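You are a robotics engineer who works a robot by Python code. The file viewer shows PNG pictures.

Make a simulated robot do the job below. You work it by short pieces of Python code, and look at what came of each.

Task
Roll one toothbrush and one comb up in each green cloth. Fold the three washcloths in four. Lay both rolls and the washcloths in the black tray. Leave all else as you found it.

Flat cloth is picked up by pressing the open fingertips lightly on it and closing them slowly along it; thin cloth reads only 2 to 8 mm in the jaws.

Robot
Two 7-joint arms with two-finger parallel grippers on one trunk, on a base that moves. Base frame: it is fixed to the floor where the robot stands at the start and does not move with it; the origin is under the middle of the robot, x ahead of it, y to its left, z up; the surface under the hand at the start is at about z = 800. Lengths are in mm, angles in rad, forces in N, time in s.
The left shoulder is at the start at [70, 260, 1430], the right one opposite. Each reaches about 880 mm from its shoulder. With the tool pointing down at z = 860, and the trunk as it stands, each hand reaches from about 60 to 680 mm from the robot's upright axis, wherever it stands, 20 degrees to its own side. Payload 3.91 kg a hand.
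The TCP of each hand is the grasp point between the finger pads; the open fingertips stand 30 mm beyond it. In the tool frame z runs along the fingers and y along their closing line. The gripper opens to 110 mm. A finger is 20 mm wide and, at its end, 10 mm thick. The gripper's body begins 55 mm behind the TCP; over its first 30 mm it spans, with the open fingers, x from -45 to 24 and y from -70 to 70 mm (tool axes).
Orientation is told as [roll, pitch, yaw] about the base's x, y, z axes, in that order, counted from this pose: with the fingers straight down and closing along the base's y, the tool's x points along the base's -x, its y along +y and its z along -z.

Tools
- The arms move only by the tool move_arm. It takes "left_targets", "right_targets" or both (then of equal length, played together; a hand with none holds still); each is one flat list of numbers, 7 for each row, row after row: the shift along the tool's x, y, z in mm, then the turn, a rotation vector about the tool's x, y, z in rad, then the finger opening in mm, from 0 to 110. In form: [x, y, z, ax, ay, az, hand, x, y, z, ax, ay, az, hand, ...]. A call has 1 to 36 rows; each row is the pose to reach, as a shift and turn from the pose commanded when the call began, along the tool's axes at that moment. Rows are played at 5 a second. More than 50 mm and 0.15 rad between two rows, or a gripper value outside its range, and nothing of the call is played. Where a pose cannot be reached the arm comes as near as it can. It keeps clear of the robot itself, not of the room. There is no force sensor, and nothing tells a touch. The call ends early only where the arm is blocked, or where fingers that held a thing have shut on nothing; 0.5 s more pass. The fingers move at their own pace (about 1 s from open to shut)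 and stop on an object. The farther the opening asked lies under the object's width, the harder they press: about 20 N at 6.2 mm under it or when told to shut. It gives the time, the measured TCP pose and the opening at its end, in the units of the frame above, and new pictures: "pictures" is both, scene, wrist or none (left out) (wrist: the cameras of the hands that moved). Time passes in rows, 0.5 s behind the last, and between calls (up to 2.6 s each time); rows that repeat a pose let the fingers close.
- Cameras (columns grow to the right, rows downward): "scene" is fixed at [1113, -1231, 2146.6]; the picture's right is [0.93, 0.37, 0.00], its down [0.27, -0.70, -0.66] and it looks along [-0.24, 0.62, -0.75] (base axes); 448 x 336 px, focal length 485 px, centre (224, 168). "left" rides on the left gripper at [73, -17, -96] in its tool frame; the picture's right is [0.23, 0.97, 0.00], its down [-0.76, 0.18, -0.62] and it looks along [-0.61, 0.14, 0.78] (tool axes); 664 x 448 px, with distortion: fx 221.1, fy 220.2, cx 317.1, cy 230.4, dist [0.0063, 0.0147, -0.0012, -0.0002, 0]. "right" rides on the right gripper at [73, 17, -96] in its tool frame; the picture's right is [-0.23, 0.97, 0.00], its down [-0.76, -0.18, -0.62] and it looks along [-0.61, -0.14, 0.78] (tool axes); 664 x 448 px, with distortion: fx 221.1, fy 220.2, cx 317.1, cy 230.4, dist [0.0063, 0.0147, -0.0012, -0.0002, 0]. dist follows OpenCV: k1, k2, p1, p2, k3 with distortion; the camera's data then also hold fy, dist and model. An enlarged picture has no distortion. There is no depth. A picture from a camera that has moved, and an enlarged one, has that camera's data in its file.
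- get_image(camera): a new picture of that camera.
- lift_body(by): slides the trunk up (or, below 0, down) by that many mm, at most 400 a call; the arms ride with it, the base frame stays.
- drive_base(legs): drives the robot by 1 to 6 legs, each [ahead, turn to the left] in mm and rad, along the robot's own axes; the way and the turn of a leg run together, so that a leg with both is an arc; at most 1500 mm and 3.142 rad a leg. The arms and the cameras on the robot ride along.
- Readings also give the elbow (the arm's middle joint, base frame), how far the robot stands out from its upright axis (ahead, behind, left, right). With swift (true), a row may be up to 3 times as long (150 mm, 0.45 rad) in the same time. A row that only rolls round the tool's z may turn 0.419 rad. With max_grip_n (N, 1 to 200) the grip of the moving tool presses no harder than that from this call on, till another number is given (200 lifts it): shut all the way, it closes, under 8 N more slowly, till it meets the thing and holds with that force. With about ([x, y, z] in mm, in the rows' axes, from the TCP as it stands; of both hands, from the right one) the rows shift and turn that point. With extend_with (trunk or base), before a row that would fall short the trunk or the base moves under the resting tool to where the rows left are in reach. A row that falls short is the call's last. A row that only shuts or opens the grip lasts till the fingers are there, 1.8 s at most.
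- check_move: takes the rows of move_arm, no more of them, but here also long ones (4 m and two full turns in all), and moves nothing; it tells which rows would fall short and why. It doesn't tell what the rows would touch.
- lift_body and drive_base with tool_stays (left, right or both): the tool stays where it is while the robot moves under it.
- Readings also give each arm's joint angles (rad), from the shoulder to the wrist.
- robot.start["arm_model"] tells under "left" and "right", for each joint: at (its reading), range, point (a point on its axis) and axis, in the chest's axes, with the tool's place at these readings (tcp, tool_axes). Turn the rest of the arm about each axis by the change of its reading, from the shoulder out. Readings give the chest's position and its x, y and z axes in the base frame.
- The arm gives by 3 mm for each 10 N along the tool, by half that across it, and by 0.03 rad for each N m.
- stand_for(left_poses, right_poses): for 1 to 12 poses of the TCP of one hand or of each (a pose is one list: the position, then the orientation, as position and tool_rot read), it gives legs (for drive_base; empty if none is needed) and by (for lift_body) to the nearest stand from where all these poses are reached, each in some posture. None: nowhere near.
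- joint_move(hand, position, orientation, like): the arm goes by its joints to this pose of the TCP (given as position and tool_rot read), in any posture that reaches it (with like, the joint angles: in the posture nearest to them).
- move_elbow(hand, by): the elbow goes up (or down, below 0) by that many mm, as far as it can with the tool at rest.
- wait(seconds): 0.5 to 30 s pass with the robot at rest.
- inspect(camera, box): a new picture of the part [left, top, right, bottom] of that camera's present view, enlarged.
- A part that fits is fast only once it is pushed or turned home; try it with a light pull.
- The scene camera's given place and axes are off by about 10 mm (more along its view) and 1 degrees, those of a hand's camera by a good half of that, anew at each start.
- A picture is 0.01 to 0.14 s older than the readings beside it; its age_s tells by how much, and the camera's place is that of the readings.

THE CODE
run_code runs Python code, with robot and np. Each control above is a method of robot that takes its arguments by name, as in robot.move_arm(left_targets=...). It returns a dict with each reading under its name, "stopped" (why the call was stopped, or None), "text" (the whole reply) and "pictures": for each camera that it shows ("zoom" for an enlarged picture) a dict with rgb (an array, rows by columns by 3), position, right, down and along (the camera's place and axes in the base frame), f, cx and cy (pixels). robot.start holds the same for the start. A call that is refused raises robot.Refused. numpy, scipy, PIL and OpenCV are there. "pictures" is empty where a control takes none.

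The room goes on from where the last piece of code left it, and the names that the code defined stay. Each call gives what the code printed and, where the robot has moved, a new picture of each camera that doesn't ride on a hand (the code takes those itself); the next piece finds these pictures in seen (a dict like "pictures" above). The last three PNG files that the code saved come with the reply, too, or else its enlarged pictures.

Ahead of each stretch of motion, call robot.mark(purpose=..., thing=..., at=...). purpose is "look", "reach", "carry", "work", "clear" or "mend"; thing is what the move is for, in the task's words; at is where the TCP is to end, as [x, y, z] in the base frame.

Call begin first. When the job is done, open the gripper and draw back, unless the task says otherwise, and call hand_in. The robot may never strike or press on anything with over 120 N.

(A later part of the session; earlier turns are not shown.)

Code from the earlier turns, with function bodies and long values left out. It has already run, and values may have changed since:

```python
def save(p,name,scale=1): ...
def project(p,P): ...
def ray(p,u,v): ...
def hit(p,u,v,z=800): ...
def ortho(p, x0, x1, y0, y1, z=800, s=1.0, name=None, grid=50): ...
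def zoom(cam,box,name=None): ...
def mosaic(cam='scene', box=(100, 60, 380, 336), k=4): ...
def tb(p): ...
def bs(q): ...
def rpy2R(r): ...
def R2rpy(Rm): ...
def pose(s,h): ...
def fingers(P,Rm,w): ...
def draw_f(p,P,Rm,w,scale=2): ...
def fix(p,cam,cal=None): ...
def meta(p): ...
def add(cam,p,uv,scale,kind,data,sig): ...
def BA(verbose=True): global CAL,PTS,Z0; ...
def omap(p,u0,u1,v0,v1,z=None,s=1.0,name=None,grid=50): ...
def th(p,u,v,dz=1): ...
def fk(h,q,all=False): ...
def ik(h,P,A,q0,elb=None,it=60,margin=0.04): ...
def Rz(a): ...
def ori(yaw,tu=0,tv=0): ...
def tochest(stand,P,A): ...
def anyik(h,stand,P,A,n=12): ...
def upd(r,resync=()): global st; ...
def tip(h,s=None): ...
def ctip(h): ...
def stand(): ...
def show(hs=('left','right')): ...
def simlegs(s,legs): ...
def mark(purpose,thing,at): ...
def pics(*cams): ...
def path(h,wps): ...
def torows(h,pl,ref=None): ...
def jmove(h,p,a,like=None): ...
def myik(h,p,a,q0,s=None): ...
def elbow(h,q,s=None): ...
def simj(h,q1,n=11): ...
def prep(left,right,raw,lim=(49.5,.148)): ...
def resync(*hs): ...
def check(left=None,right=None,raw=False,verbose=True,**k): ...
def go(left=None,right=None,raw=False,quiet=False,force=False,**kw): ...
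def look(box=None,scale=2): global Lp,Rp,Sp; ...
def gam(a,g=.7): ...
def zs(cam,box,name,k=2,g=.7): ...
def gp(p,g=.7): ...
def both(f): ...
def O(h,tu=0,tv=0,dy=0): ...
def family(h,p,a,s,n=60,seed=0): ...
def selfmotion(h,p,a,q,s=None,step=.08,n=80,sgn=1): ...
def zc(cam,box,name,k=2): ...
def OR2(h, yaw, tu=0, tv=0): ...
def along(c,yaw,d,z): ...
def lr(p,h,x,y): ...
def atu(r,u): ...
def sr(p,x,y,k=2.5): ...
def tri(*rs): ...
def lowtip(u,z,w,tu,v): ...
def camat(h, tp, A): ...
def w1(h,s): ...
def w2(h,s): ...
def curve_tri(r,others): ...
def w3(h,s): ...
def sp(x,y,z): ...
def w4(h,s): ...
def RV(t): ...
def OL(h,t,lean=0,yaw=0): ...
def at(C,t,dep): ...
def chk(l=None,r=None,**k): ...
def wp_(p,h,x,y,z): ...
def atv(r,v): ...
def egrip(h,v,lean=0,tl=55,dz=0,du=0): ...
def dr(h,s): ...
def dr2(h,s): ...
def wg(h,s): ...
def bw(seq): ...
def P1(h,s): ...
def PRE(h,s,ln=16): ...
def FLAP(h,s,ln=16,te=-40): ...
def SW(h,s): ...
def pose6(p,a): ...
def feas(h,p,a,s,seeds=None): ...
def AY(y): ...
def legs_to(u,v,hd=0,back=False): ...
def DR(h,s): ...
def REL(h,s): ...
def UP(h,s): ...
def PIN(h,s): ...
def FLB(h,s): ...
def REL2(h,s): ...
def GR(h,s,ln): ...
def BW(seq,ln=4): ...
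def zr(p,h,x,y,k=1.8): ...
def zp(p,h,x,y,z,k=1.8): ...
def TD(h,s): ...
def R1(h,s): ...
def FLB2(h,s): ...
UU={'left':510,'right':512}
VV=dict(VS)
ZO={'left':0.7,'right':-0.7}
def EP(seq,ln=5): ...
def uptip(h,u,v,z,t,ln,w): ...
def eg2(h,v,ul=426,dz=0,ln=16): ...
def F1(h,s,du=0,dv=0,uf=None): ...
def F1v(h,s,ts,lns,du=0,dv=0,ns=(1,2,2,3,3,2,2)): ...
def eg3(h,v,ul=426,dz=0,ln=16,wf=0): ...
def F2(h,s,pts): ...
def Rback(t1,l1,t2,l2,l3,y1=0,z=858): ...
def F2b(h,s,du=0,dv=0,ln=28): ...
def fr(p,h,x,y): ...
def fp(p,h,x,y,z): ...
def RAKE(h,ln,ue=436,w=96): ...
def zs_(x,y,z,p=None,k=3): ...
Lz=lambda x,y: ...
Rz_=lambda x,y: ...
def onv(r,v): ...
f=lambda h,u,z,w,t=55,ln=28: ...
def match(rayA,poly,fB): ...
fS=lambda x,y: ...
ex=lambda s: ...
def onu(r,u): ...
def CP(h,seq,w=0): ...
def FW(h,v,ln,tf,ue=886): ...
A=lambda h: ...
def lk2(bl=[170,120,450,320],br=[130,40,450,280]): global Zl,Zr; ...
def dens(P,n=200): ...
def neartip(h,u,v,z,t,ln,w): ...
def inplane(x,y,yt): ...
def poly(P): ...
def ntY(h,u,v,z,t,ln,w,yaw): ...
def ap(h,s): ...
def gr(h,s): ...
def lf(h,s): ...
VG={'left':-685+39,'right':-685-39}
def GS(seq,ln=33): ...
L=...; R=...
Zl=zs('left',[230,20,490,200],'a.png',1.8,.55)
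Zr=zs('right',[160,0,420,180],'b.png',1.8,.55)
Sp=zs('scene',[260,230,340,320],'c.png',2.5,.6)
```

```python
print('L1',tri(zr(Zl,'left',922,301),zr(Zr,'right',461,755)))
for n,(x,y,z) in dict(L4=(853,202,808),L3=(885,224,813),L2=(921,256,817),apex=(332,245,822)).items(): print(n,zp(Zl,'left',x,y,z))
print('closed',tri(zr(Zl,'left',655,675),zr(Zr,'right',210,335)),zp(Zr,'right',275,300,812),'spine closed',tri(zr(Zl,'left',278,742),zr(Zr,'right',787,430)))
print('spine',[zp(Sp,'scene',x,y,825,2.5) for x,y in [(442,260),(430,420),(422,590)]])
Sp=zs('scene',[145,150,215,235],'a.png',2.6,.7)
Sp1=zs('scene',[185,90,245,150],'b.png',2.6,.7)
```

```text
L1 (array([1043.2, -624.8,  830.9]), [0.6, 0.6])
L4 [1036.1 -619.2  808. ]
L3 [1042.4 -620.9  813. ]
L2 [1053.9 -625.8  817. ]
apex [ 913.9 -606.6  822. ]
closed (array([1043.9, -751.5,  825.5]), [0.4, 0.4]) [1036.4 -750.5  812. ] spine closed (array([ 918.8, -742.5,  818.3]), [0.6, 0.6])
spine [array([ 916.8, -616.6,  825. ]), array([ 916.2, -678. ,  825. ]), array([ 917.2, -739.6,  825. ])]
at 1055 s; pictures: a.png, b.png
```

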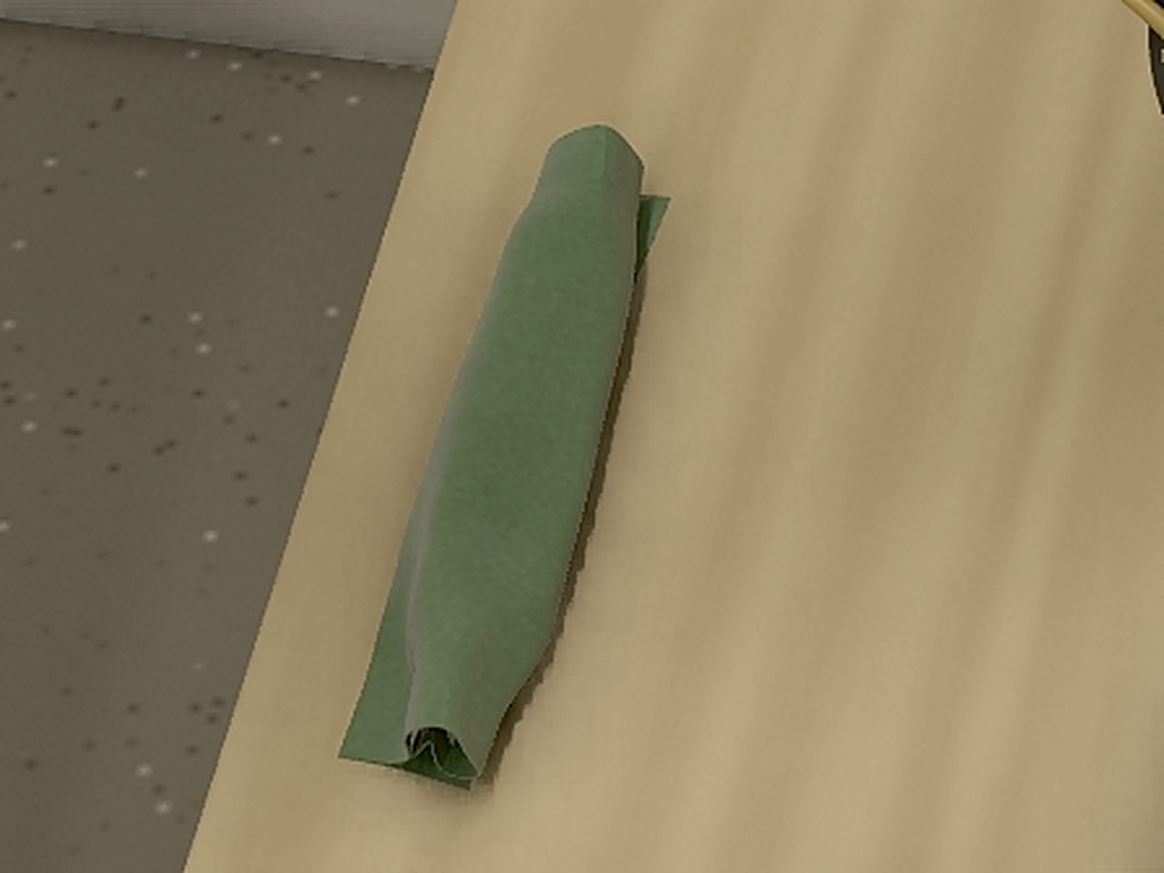

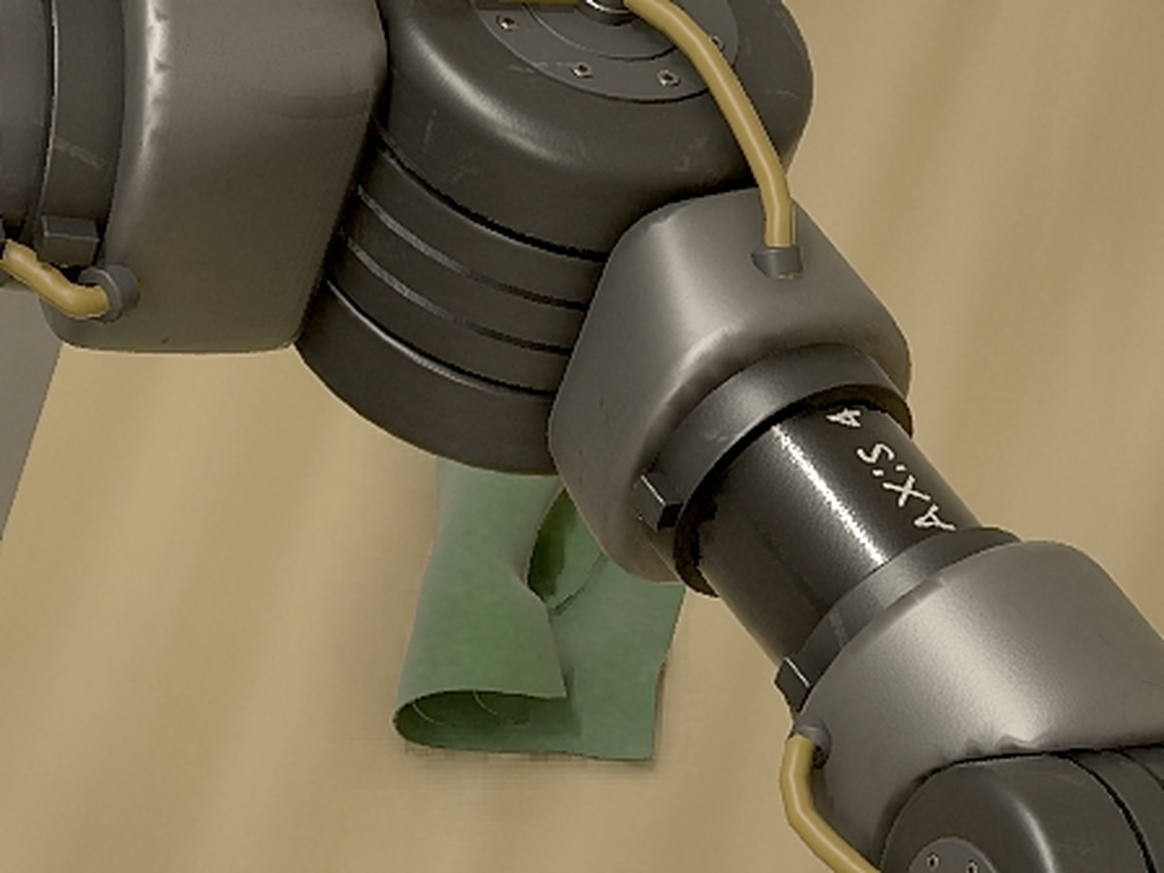

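```python
for n,(x,y,z) in dict(Ltop=(600,127,840),Lnear=(548,150,820),Lfar=(643,168,820),Ltail=(669,198,800),Rtailnear=(340,755,801),Rtailfar=(468,790,800),Rtop=(432,728,832),Rfar=(482,770,812),Rnear=(405,750,812),midnear=(440,450,815),midfar=(595,450,810)).items(): print(n,zp(Sp,'scene',x,y,z,2.6))
print(UU,VV,ZO)
def fe(s,u,vc,z,t,half=114,ln=5):
    return [feas(h,(u,vc+sg*half,z),OL(h,t,ln),s) for h,sg in (('left',1),('right',-1))]
for s in ((225,-520,0,1260),(240,-540,0,1230),(225,-687,35,1260)):
    print(s)
    for a in ((501,-405,803,-2),(501,-405,930,10),(940,-615,890,25),(858,-615,835,26),(878,-615,809,-3)): print('  ',a,fe(s,*a))
```

```text
Ltop [ 509.4 -278.6  840. ]
Lnear [ 488.3 -274.6  820. ]
Lfar [ 523.9 -278.1  820. ]
Ltail [ 531.6 -273.5  800. ]
Rtailnear [ 471.6 -532.5  801. ]
Rtailfar [ 516.1 -539.3  800. ]
Rtop [ 506.6 -538.8  832. ]
Rfar [ 521.6 -538.9  812. ]
Rnear [ 495.  -534.9  812. ]
midnear [ 479.2 -412.3  815. ]
midfar [ 530.7 -400.5  810. ]
{'left': 510, 'right': 512} {'left': -305, 'right': -534} {'left': 0.7, 'right': -0.7}
(225, -520, 0, 1260)
   (501, -405, 803, -2) [array([ 1.1 ,  0.71, -1.75,  2.39, -1.4 , -0.58,  1.64]), array([ 1.2 , -0.04, -1.85,  2.05, -1.41, -0.46,  2.08])]
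   (501, -405, 930, 10) [None, array([ 1.69, -0.29, -1.85,  2.41, -1.39, -0.31,  2.68])]
   (940, -615, 890, 25) [array([ 1.39, -0.01, -1.58,  0.86, -1.07, -0.39,  0.75]), array([ 1.34,  0.44, -1.47,  1.18, -1.08, -0.39,  0.58])]
   (858, -615, 835, 26) [array([ 1.25,  0.11, -1.58,  1.27, -1.1 , -0.64,  0.96]), array([ 1.19,  0.57, -1.48,  1.53, -1.03, -0.59,  0.73])]
   (878, -615, 809, -3) [array([ 1.01, -0.26, -0.11,  0.42, -0.55, -1.46, -0.74]), array([ 1.34,  0.02, -1.85,  0.28, -1.29,  0.3 ,  0.31])]
(240, -540, 0, 1230)
   (501, -405, 803, -2) [None, array([ 1.3 , -0.14, -1.86,  2.1 , -1.39, -0.39,  2.23])]
   (501, -405, 930, 10) [None, array([ 1.78, -0.35, -1.75,  2.42, -1.38, -0.2 ,  2.75])]
   (940, -615, 890, 25) [array([ 1.43,  0.08, -1.55,  1.06, -1.17, -0.42,  0.86]), array([ 1.38,  0.43, -1.45,  1.29, -1.17, -0.42,  0.71])]
   (858, -615, 835, 26) [array([ 1.29,  0.18, -1.55,  1.43, -1.21, -0.65,  1.09]), array([ 1.23,  0.55, -1.46,  1.63, -1.16, -0.62,  0.88])]
   (878, -615, 809, -3) [array([ 1.41, -0.29, -2.21,  0.31, -1.18,  0.59,  0.76]), array([ 1.37,  0.18, -1.6 ,  0.68, -1.38,  0.03,  0.5 ])]
(225, -687, 35, 1260)
   (501, -405, 803, -2) [array([ 1.29,  0.45, -1.72,  1.72, -1.31, -0.2 ,  0.64]), array([ 1.22,  0.06, -1.81,  2.02, -1.4 , -0.49,  2.56])]
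   (501, -405, 930, 10) [array([ 1.48,  0.6 , -1.58,  2.12, -1.38, -0.18,  0.88]), None]
   (940, -615, 890, 25) [None, array([ 1.21,  1.01, -1.37,  1.78, -1.28, -0.61,  1.24])]
   (858, -615, 835, 26) [None, array([ 1.07,  0.99, -1.45,  1.99, -1.27, -0.82,  1.46])]
   (878, -615, 809, -3) [None, array([ 1.13,  0.91, -1.38,  1.45, -1.32, -0.16,  1.09])]
at 1055 s; pictures: none, as the robot has not moved
```

```python
print([j['range'] for j in robot.start['arm_model']['right']['joints']] if 'joints' in robot.start['arm_model']['right'] else robot.start['arm_model']['right'].keys())
for s in ((225,-687,30,1260),(225,-687,40,1260)):
    print(s)
    for a in ((501,-405,870,0),(501,-405,803,-2),(510,-405,860,3),(570,-430,920,10),(650,-520,930,15)): print('  ',a,fe(s,*a))
s=(225,-687,0,1260); print(s)
for a in ((650,-520,930,15),(800,-600,930,20),(940,-615,890,25),(858,-615,835,26),(878,-615,809,-3),(878,-615,809,3)): print('  ',a,fe(s,*a))
s=(190,-530,0,1260); print(s)
for a in ((501,-405,870,0),(501,-405,803,-2),(520,-410,870,5),(600,-450,925,15),(940,-615,890,25),(858,-615,835,26),(878,-615,809,3)): print('  ',a,fe(s,*a))
```

```text
dict_keys(['at', 'range', 'point', 'axis', 'slides', 'tcp', 'tool_axes'])
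(225, -687, 30, 1260)
   (501, -405, 870, 0) [array([ 1.38,  0.61, -1.64,  1.98, -1.4 , -0.16,  0.83]), array([ 1.44, -0.07, -1.82,  2.1 , -1.4 , -0.31,  2.68])]
   (501, -405, 803, -2) [array([ 1.27,  0.57, -1.71,  1.82, -1.31, -0.23,  0.7 ]), array([ 1.21, -0.  , -1.79,  1.94, -1.41, -0.46,  2.46])]
   (510, -405, 860, 3) [array([ 1.35,  0.62, -1.65,  1.98, -1.35, -0.22,  0.8 ]), array([ 1.44, -0.09, -1.86,  2.08, -1.4 , -0.35,  2.69])]
   (570, -430, 920, 10) [array([ 1.45,  0.53, -1.58,  1.98, -1.37, -0.2 ,  0.89]), array([ 1.66, -0.02, -1.88,  2.24, -1.41, -0.27,  2.77])]
   (650, -520, 930, 15) [array([ 1.46,  0.25, -1.56,  1.8 , -1.36, -0.28,  0.97]), array([ 1.73,  0.25, -2.  ,  2.44, -1.4 , -0.39,  2.69])]
(225, -687, 40, 1260)
   (501, -405, 870, 0) [array([ 1.41,  0.38, -1.67,  1.78, -1.39, -0.11,  0.7 ]), array([ 1.44,  0.05, -1.85,  2.26, -1.41, -0.36,  2.9 ])]
   (501, -405, 803, -2) [array([ 1.31,  0.33, -1.74,  1.62, -1.31, -0.17,  0.58]), array([ 1.23,  0.13, -1.84,  2.09, -1.4 , -0.51,  2.66])]
   (510, -405, 860, 3) [array([ 1.39,  0.39, -1.67,  1.78, -1.34, -0.17,  0.67]), array([ 1.45,  0.02, -1.91,  2.24, -1.41, -0.4 ,  2.92])]
   (570, -430, 920, 10) [array([ 1.47,  0.31, -1.6 ,  1.77, -1.34, -0.16,  0.74]), array([ 2.07, -0.2 , -2.45,  2.39, -0.68, -0.35,  2.96])]
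   (650, -520, 930, 15) [array([ 1.47,  0.04, -1.58,  1.59, -1.32, -0.24,  0.8 ]), None]
(225, -687, 0, 1260)
   (650, -520, 930, 15) [array([ 1.45,  0.91, -1.59,  2.38, -1.43, -0.39,  1.43]), array([ 1.62, -0.13, -1.79,  1.89, -1.38, -0.3 ,  2.02])]
   (800, -600, 930, 20) [array([ 1.42,  0.6 , -1.52,  1.83, -1.36, -0.42,  1.16]), array([ 1.45,  0.15, -1.56,  1.58, -1.42, -0.45,  1.38])]
   (940, -615, 890, 25) [array([ 1.39,  0.39, -1.58,  1.18, -1.04, -0.35,  0.67]), array([ 1.35,  0.05, -1.48,  0.92, -1.1 , -0.46,  0.69])]
   (858, -615, 835, 26) [array([ 1.25,  0.52, -1.59,  1.53, -1.  , -0.57,  0.81]), array([ 1.2 ,  0.17, -1.48,  1.31, -1.13, -0.7 ,  0.9 ])]
   (878, -615, 809, -3) [array([ 1.35, -0.  , -1.91,  0.32, -1.26,  0.35,  0.4 ]), array([ 0.97, -0.23, -0.07,  0.52, -0.62, -1.52, -0.72])]
   (878, -615, 809, 3) [array([ 1.34,  0.22, -1.68,  0.78, -1.2 , -0.01,  0.57]), array([ 1.33, -0.26, -1.97,  0.25, -1.16,  0.3 ,  0.63])]
(190, -530, 0, 1260)
   (501, -405, 870, 0) [array([ 1.73,  0.58, -2.37,  2.47, -0.88, -0.45,  1.66]), array([ 1.41, -0.06, -1.78,  2.1 , -1.41, -0.29,  2.15])]
   (501, -405, 803, -2) [array([ 1.12,  0.76, -1.7 ,  2.29, -1.36, -0.5 ,  1.48]), array([ 1.22, -0.02, -1.8 ,  1.93, -1.39, -0.41,  1.93])]
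   (520, -410, 870, 5) [array([ 1.7 ,  0.57, -2.33,  2.47, -0.93, -0.54,  1.69]), array([ 1.43, -0.07, -1.82,  2.12, -1.42, -0.36,  2.17])]
   (600, -450, 925, 15) [array([ 1.56,  0.57, -1.78,  2.43, -1.42, -0.45,  1.83]), array([ 1.61,  0.06, -1.82,  2.17, -1.41, -0.37,  2.1 ])]
   (940, -615, 890, 25) [array([ 1.41, -0.11, -1.62,  0.56, -1.01, -0.25,  0.58]), array([ 1.37,  0.33, -1.5 ,  0.94, -1.03, -0.31,  0.47])]
   (858, -615, 835, 26) [array([ 1.27,  0.09, -1.59,  1.12, -1.03, -0.56,  0.84]), array([ 1.22,  0.49, -1.49,  1.37, -0.99, -0.53,  0.64])]
   (878, -615, 809, 3) [array([ 1.09, -0.24, -0.19,  0.28, -0.45, -1.28, -0.83]), array([ 1.35, -0.01, -2.06,  0.28, -1.11,  0.44,  0.45])]
at 1055 s; pictures: none, as the robot has not moved
```

```python
mark('reach','roll 2',(505,-405,900))
r=robot.drive_base(legs=[[0,float(np.radians(26))]]); upd(r,('left','right')); show()
UU={'left':505,'right':503}; VV={'left':-291,'right':-520}; ZO={'left':0.,'right':0.}
for ln in (5,10,14):
    pre=both(lambda h,s:[((UU[h]+150,VV[h]-25,905),OL(h,15,18,10),66,5),((UU[h]+10,VV[h],865),OL(h,0,ln),68,5),((UU[h],VV[h],803),OL(h,-2,ln),68,3),((UU[h]+5,VV[h],860),OL(h,3,ln),0,3),((UU[h]+70,VV[h]-30,920),OL(h,10,ln),0,3),((UU[h]+160,VV[h]-115,930),OL(h,15,ln),0,4)])
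    print(ln,chk(*pre))
```

```text
left tip [ 802.5 -341.5  904.5] err [0. 0. 0.] rot err [0. 0. 0.] w 66.3 q [ 1.25  0.42 -1.49  1.44 -0.73 -0.33  0.59] elb [ 415. -157. 1152.]
right tip [ 854.2 -448.1  904.4] err [0. 0. 0.] rot err [0. 0. 0.] w 66.3 q [ 1.18  0.48 -1.38  1.5  -0.78 -0.39  0.57] elb [ 765. -869. 1135.]
t 1057.2 stand [ 225.7 -688.    27.3 1260.7]
5 (True, '24 rows: every row is in reach')
10 (True, '24 rows: every row is in reach')
14 (True, '24 rows: every row is in reach')
at 1057 s; pictures: scene
```

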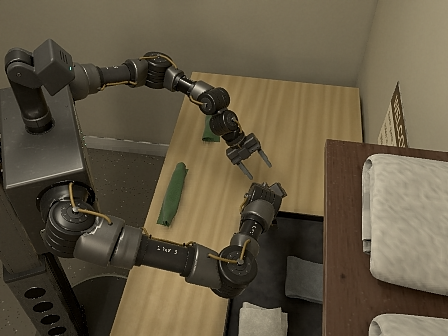

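```python
ln=5
go(*both(lambda h,s:[((UU[h]+150,VV[h]-25,905),OL(h,15,18,10),66,5),((UU[h]+8,VV[h],866),OL(h,0,ln),70,5),((UU[h],VV[h],848),OL(h,-2,ln),70,2)]))
Zl=zs('left',[150,20,490,270],'a.png',1.8,.6); Zr=zs('right',[150,20,490,270],'b.png',1.8,.6)
Sp=zs('scene',[135,140,225,240],'c.png',2.6,.7)
```

```text
left tip [ 504.7 -290.4  847.6] err [-0.3  0.6 -0.4] rot err [-0.2 -0.1 -0.2] w 69.2 q [ 1.48  0.62 -1.89  1.97 -1.2  -0.13  0.84] elb [ 366. -102. 1221.]
right tip [ 502.6 -518.8  847.5] err [-0.4  1.2 -0.5] rot err [ 0.1 -0.1 -0. ] w 69.4 q [ 1.48 -0.1  -1.95  2.02 -1.19 -0.3   2.56] elb [ 705. -656. 1216.]
t 1060.2 stand [ 225.2 -686.4   27.3 1261.2]
wall s 6.9
at 1060 s; pictures: scene, a.png, b.png, c.png
```

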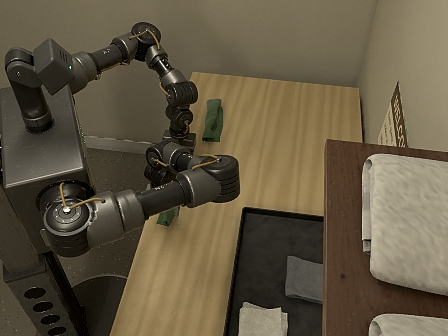

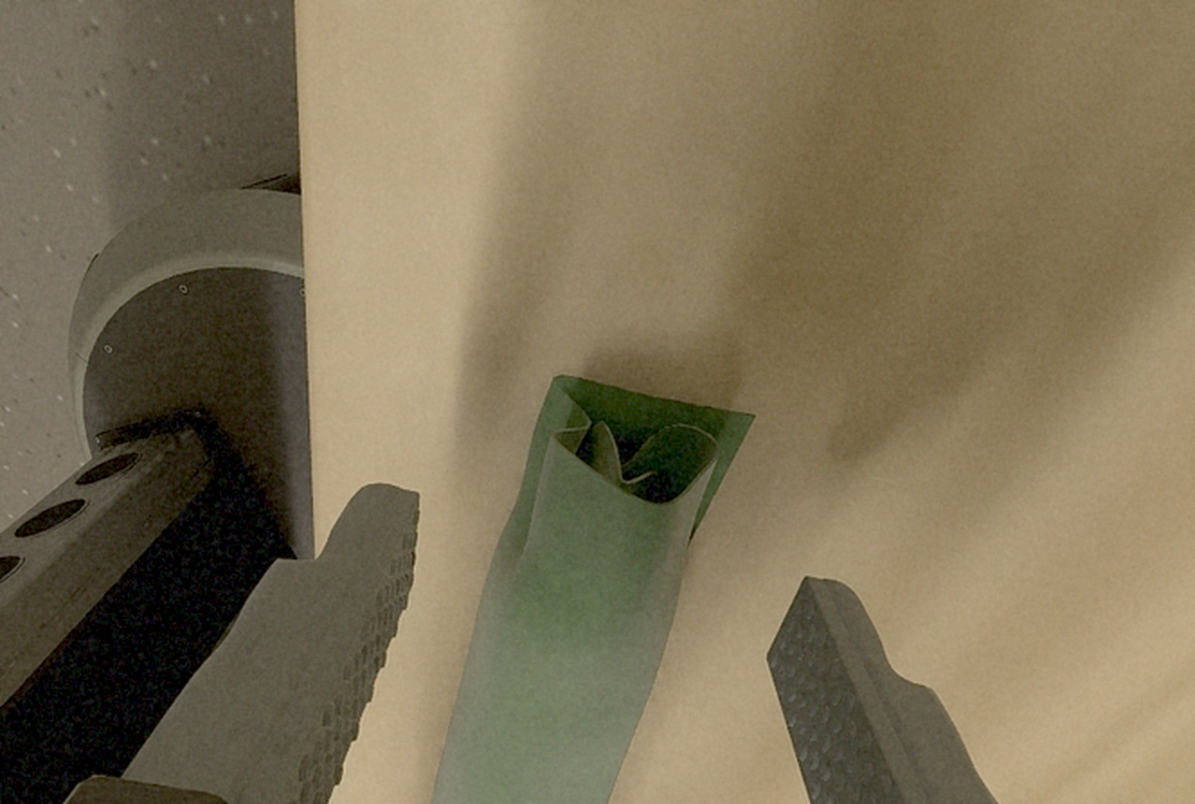

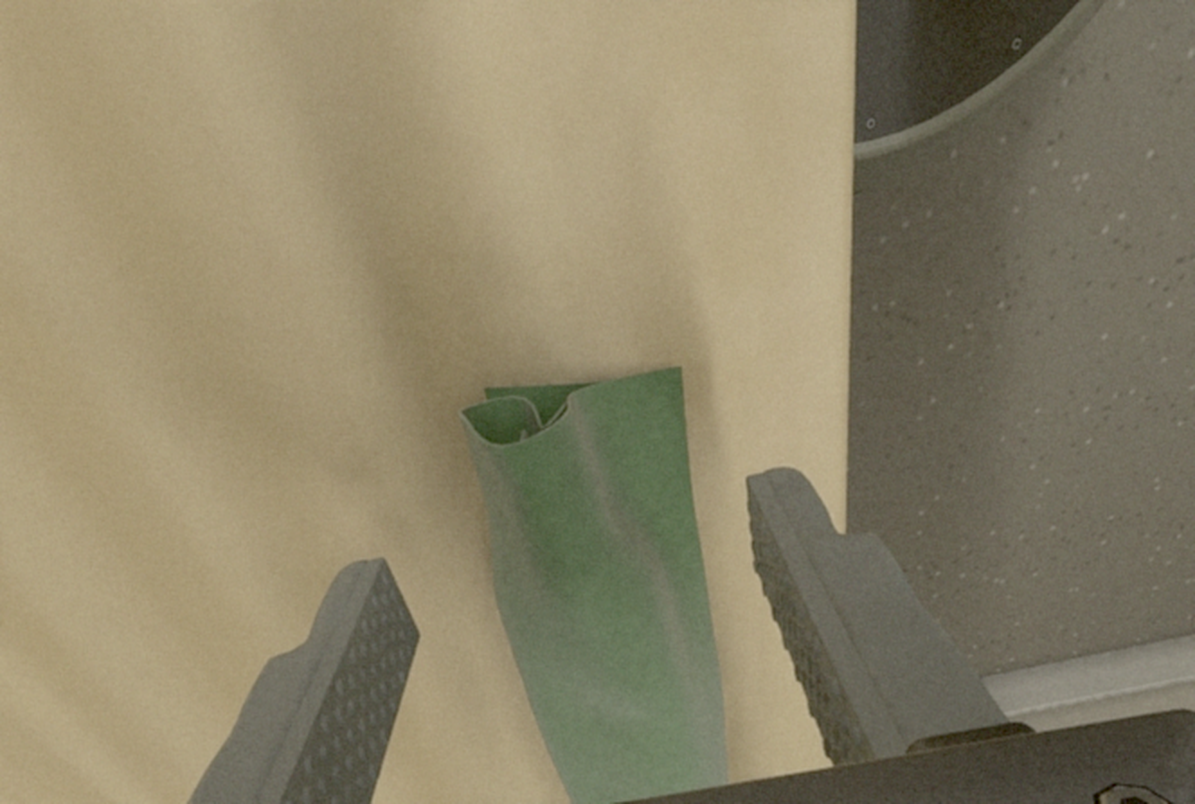

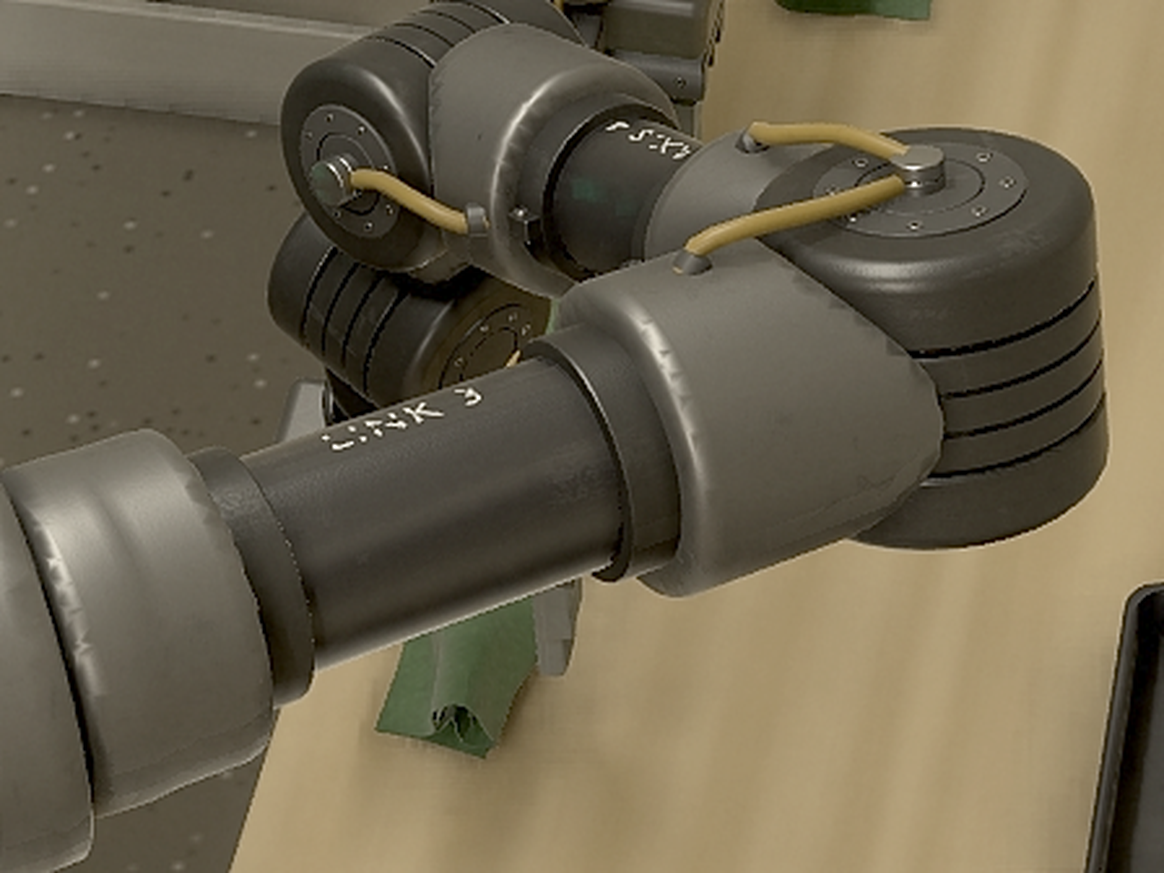

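```python
print([zp(Zl,'left',x,y,z) for x,y,z in [(553,376,803),(754,415,800),(715,450,815)]],[zp(Zr,'right',x,y,z) for x,y,z in [(682,367,803),(485,388,800),(460,412,815),(705,580,806),(497,590,812)]])
mark('reach','roll 2',(505,-405,833))
L=[((505,-291,803.3),OL('left',-2,5),66,4),((505,-291,803.3),OL('left',-2,5),0,11),((505,-291,803.3),OL('left',-2,5),0,2)]
R=[((498,-520,803),OL('right',-2,5),68,4),((505,-520,803),OL('right',-2,5),0,11),((505,-520,803),OL('right',-2,5),0,2)]
go(L,R,max_grip_n=12)
Zl=zs('left',[200,80,440,260],'a.png',1.8,.6); Zr=zs('right',[200,80,440,260],'b.png',1.8,.6)
```

```text
[array([ 486. , -271.6,  803. ]), array([ 530.6, -270.2,  800. ]), array([ 521.8, -273.5,  815. ])] [array([ 470.9, -532.8,  803. ]), array([ 515.4, -538.4,  800. ]), array([ 519.7, -540.2,  815. ]), array([ 473.2, -475.6,  806. ]), array([ 527.3, -492. ,  812. ])]
left tip [ 504.6 -290.4  803.4] err [-0.4  0.6  0.1] rot err [-0.3  0.1 -0.1] w 4.2 q [ 1.38  0.6  -1.91  1.87 -1.14 -0.18  0.76] elb [ 366. -108. 1190.]
right tip [ 504.6 -519.1  802.9] err [-0.4  0.9 -0.1] rot err [-0.   0.1 -0. ] w 4.9 q [ 1.38 -0.09 -2.01  1.92 -1.14 -0.37  2.45] elb [ 701. -663. 1178.]
t 1080.4 stand [ 224.7 -686.7   27.3 1261.2]
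wall s 67.2
at 1080 s; pictures: scene, a.png, b.png
```

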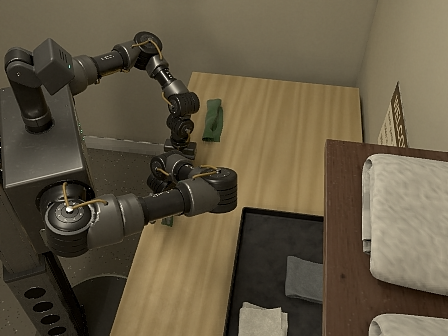

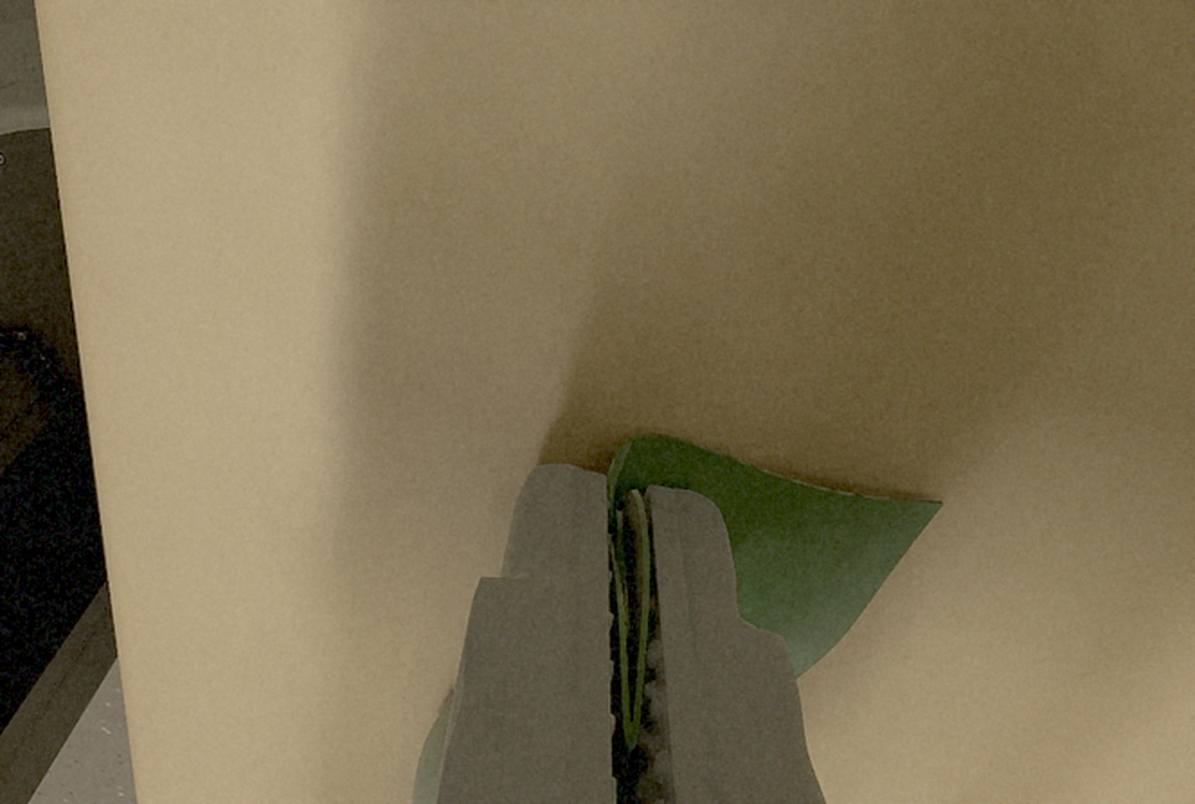

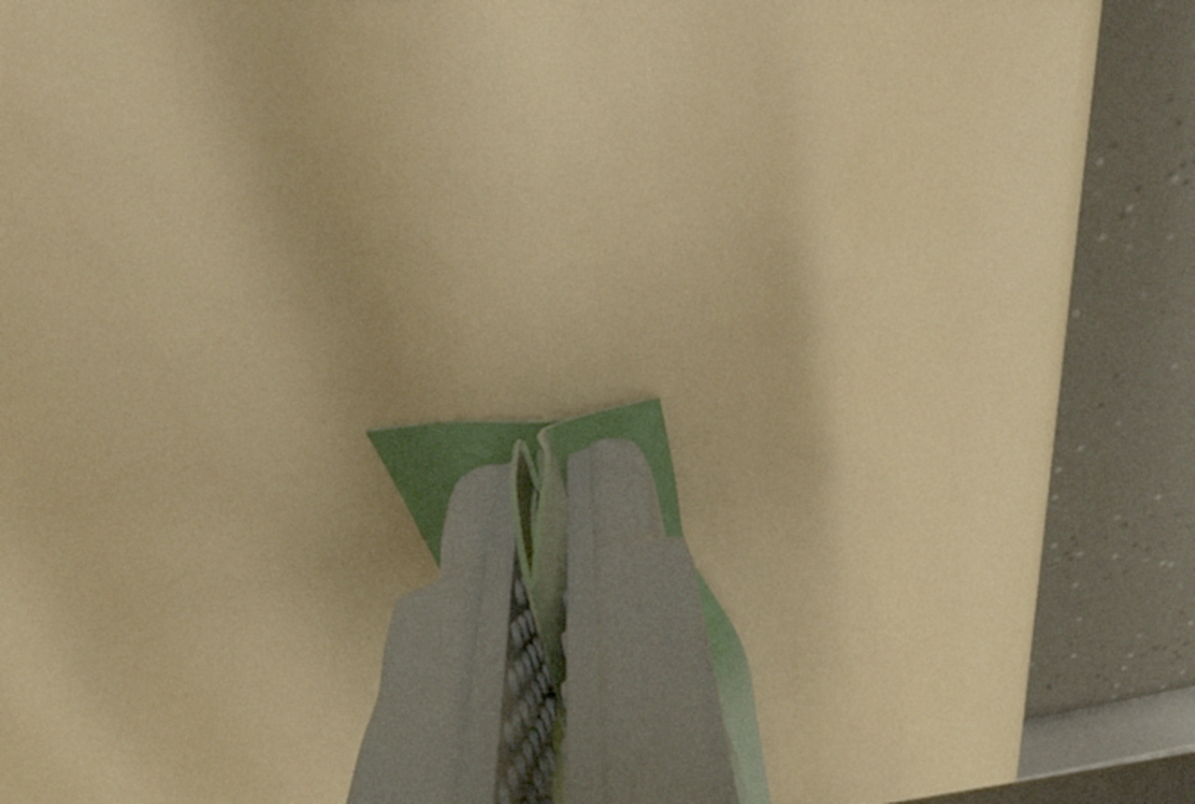

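```python
UU={'left':505,'right':505}; VV={'left':-291,'right':-520}; ZO={'left':0.,'right':0.}
mark('carry','roll 2',(660,-515,955))
go(*EP([(3,0,835,0,0,3),(12,-3,880,5,0,3)]))
Zl=zs('left',[150,40,490,290],'a.png',1.8,.6); Zr=zs('right',[150,40,490,290],'b.png',1.8,.6)
```

```text
left tip [ 516.9 -293.2  879.3] err [-0.1  0.8 -0.7] rot err [0.2 0.  0. ] w 3.9 q [ 1.53  0.66 -1.87  2.08 -1.18 -0.2   0.89] elb [ 352.  -93. 1240.]
right tip [ 516.8 -522.   879.5] err [-0.2  1.  -0.5] rot err [-0.3  0.  -0.1] w 4.9 q [ 1.62 -0.19 -1.99  2.09 -1.22 -0.27  2.72] elb [ 687. -631. 1269.]
t 1082.2 stand [ 225.  -686.5   27.3 1261.2]
wall s 8.4
at 1083 s; pictures: scene, a.png, b.png
```

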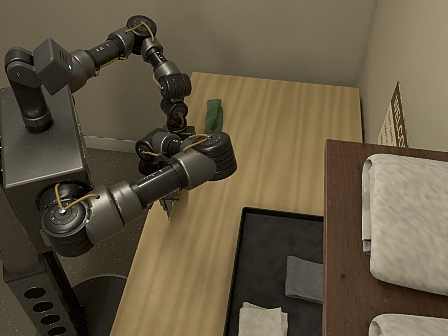

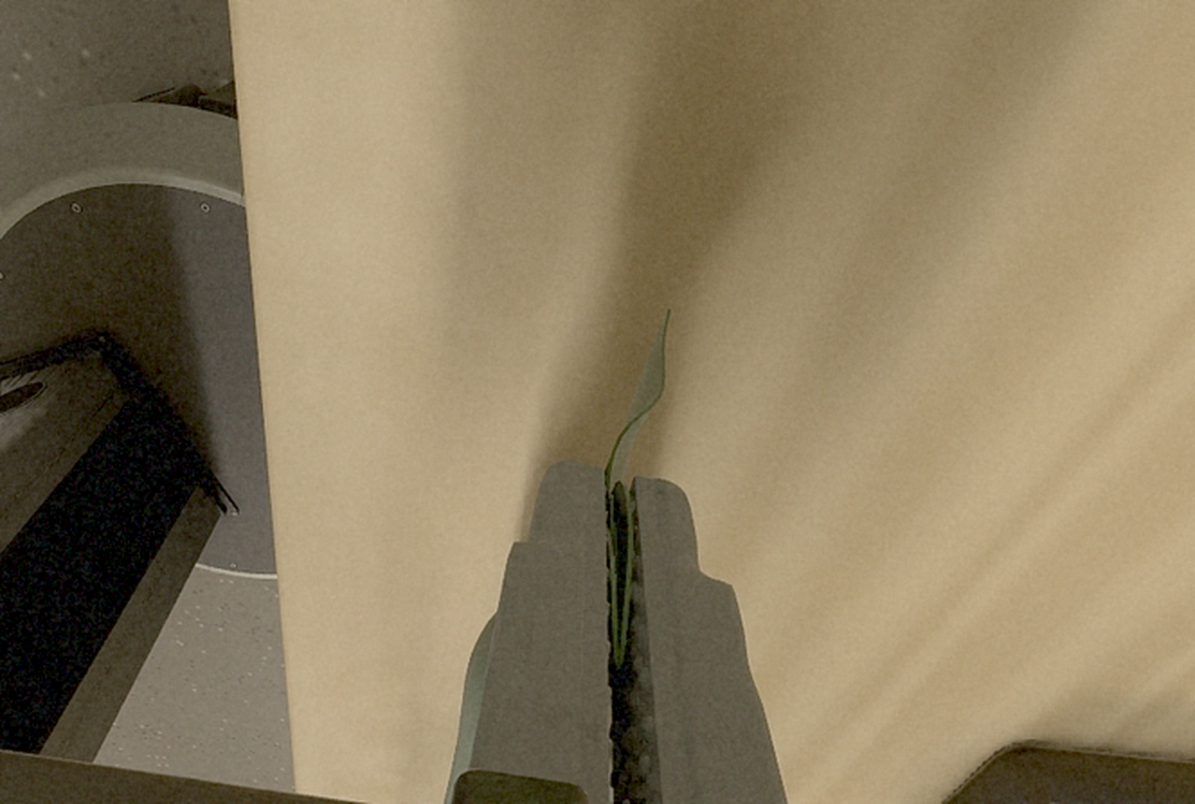

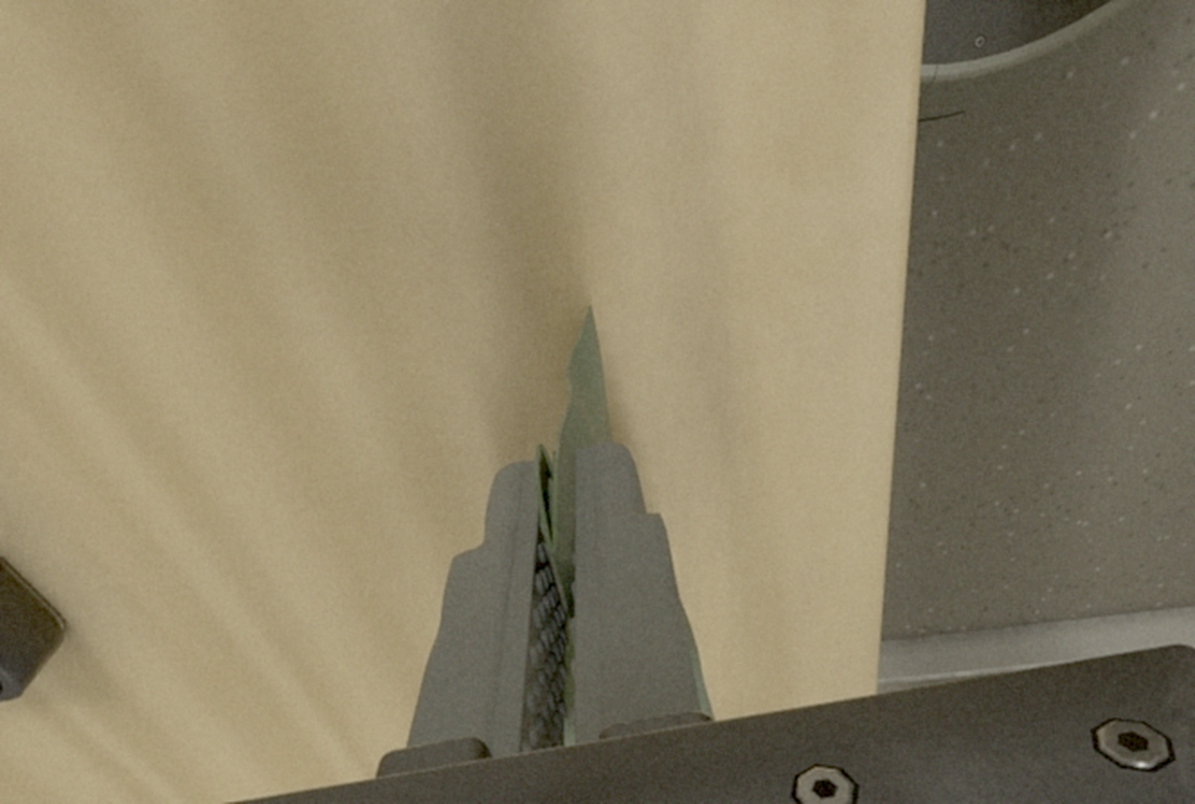

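```python
print('tail',onv(zr(Zl,'left',668,312),-274),onv(zr(Zr,'right',590,306),-540))
mark('carry','roll 2',(720,-540,960))
for tgt in ((215,-135),(190,-120),(160,-115)):
    P=EP([(80,-35,922,10,0,3),(tgt[0],tgt[1],932,15,0,5)]); ok=chk(*P); print(tgt,ok)
    if ok[0]: break
go(*P)
r=robot.drive_base(legs=[[0,float(-np.radians(stand()[2]-2))]],tool_stays='both'); upd(r); show()
Sp=zs('scene',[175,170,265,270],'c.png',2.6,.7)
```

```text
tail [ 531.2 -274.   818.8] [ 510.4 -540.   831.8]
(215, -135) (True, '8 rows: every row is in reach')
left tip [ 719.  -424.5  932.4] err [-1.   1.5  0.4] rot err [ 0.  -0.  -0.2] w 3.9 q [ 1.59  0.15 -1.76  1.57 -1.16 -0.14  0.92] elb [ 493. -227. 1263.]
right tip [ 718.6 -653.6  932.9] err [-1.4  1.4  0.9] rot err [-0.1 -0.2 -0.2] w 4.9 q [ 1.82  0.4  -2.13  2.26 -1.17 -0.36  2.26] elb [ 775. -833. 1336.]
t 1085.2 stand [ 223.9 -685.2   27.3 1263.2]
wall s 10.9
left tip [ 722.4 -430.   931.5] err [ 2.4 -4.  -0.5] rot err [-0.3 -0.1 -0.8] w 3.9 q [ 1.6   0.75 -1.79  2.09 -1.22 -0.3   1.25] elb [ 581. -183. 1264.]
right tip [ 719.7 -658.7  931.9] err [-0.3 -3.7 -0.1] rot err [ 0.   0.2 -0.9] w 4.9 q [ 1.76 -0.04 -1.99  1.79 -1.1  -0.18  1.84] elb [ 672. -893. 1320.]
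t 1089.9 stand [ 224.9 -686.4    1.4 1260.3]
at 1090 s; pictures: scene, c.png
```

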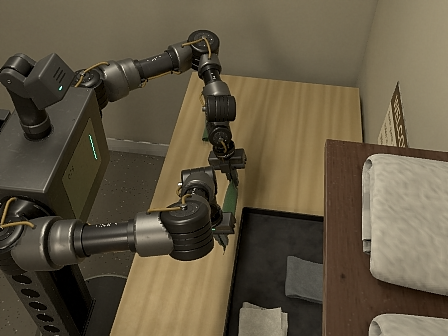

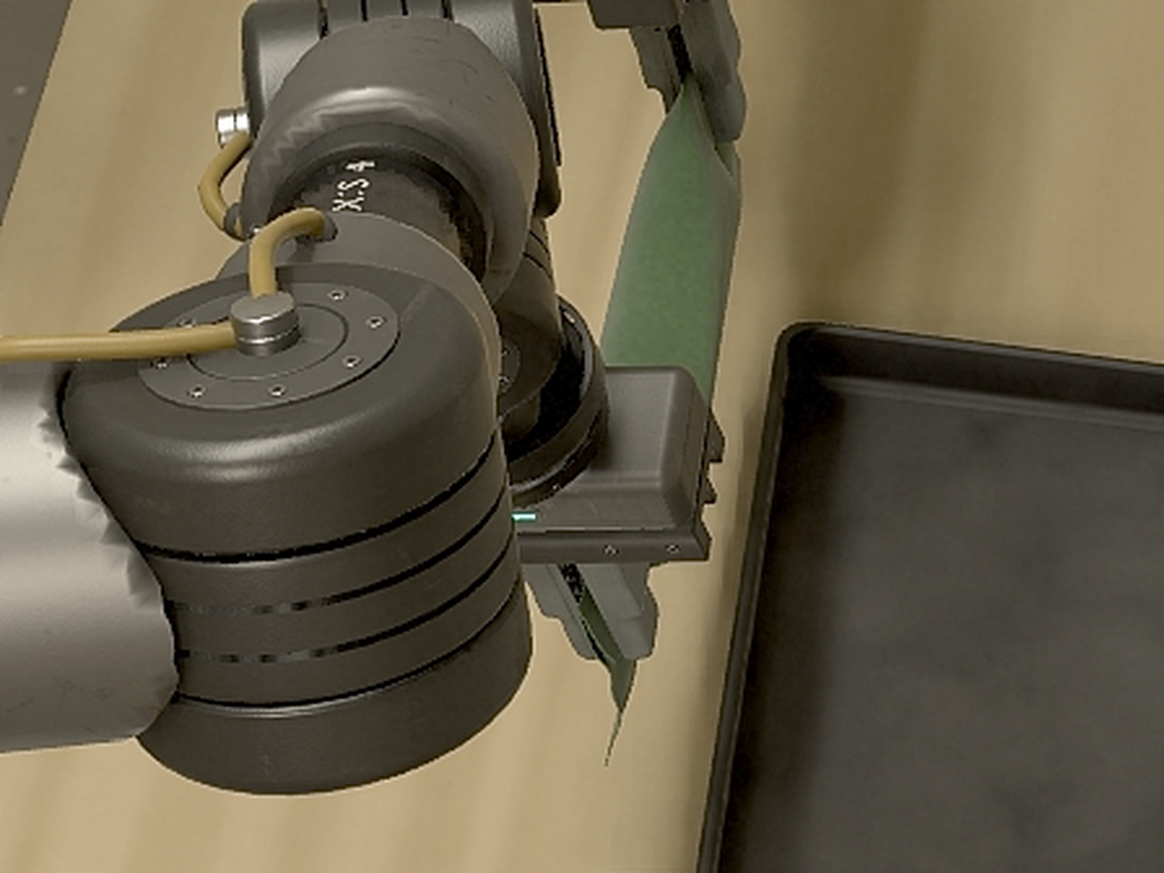

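```python
UU={'left':0,'right':0}; VV={'left':-497.5,'right':-726.5}
mark('carry','roll 2',(868,-612,840))
s1=[(810,25,922,17,0,3),(886,0,884,16,0,3),(886,0,866,17,0,1),(862,0,845,21,0,2),(843,0,830,21,0,2)]
for t,ln in ((-2,7),(0,8),(3,8),(5,8)):
    ok=chk(*EP(s1+[(868,0,821,t+4,0,3),(868,0,810,t,0,2),(868,0,810,t,42,3)],ln)); print(t,ln,ok)
    if ok[0]: break
go(*EP(s1,ln))
Zl=zs('left',[190,60,490,270],'a.png',1.8,.55); Zr=zs('right',[150,60,450,270],'b.png',1.8,.55)
Sp=zs('scene',[225,205,315,315],'c.png',2.6,.6)
```

```text
-2 7 (True, '20 rows: every row is in reach')
left tip [ 844.2 -503.9  829.9] err [ 1.2 -6.4 -0.1] rot err [-0.4 -0.2 -0.8] w 3.9 q [ 1.39  0.47 -1.83  1.51 -0.89 -0.37  0.89] elb [ 629. -274. 1189.]
right tip [ 841.1 -732.1  829.6] err [-1.9 -5.6 -0.4] rot err [ 0.3  0.1 -0.7] w 4.9 q [ 1.56  0.12 -2.16  1.44 -0.78 -0.27  1.34] elb [ 680. -955. 1237.]
t 1092.9 stand [ 224.7 -686.8    1.4 1260.2]
wall s 11.4
at 1093 s; pictures: scene, a.png, b.png, c.png
```

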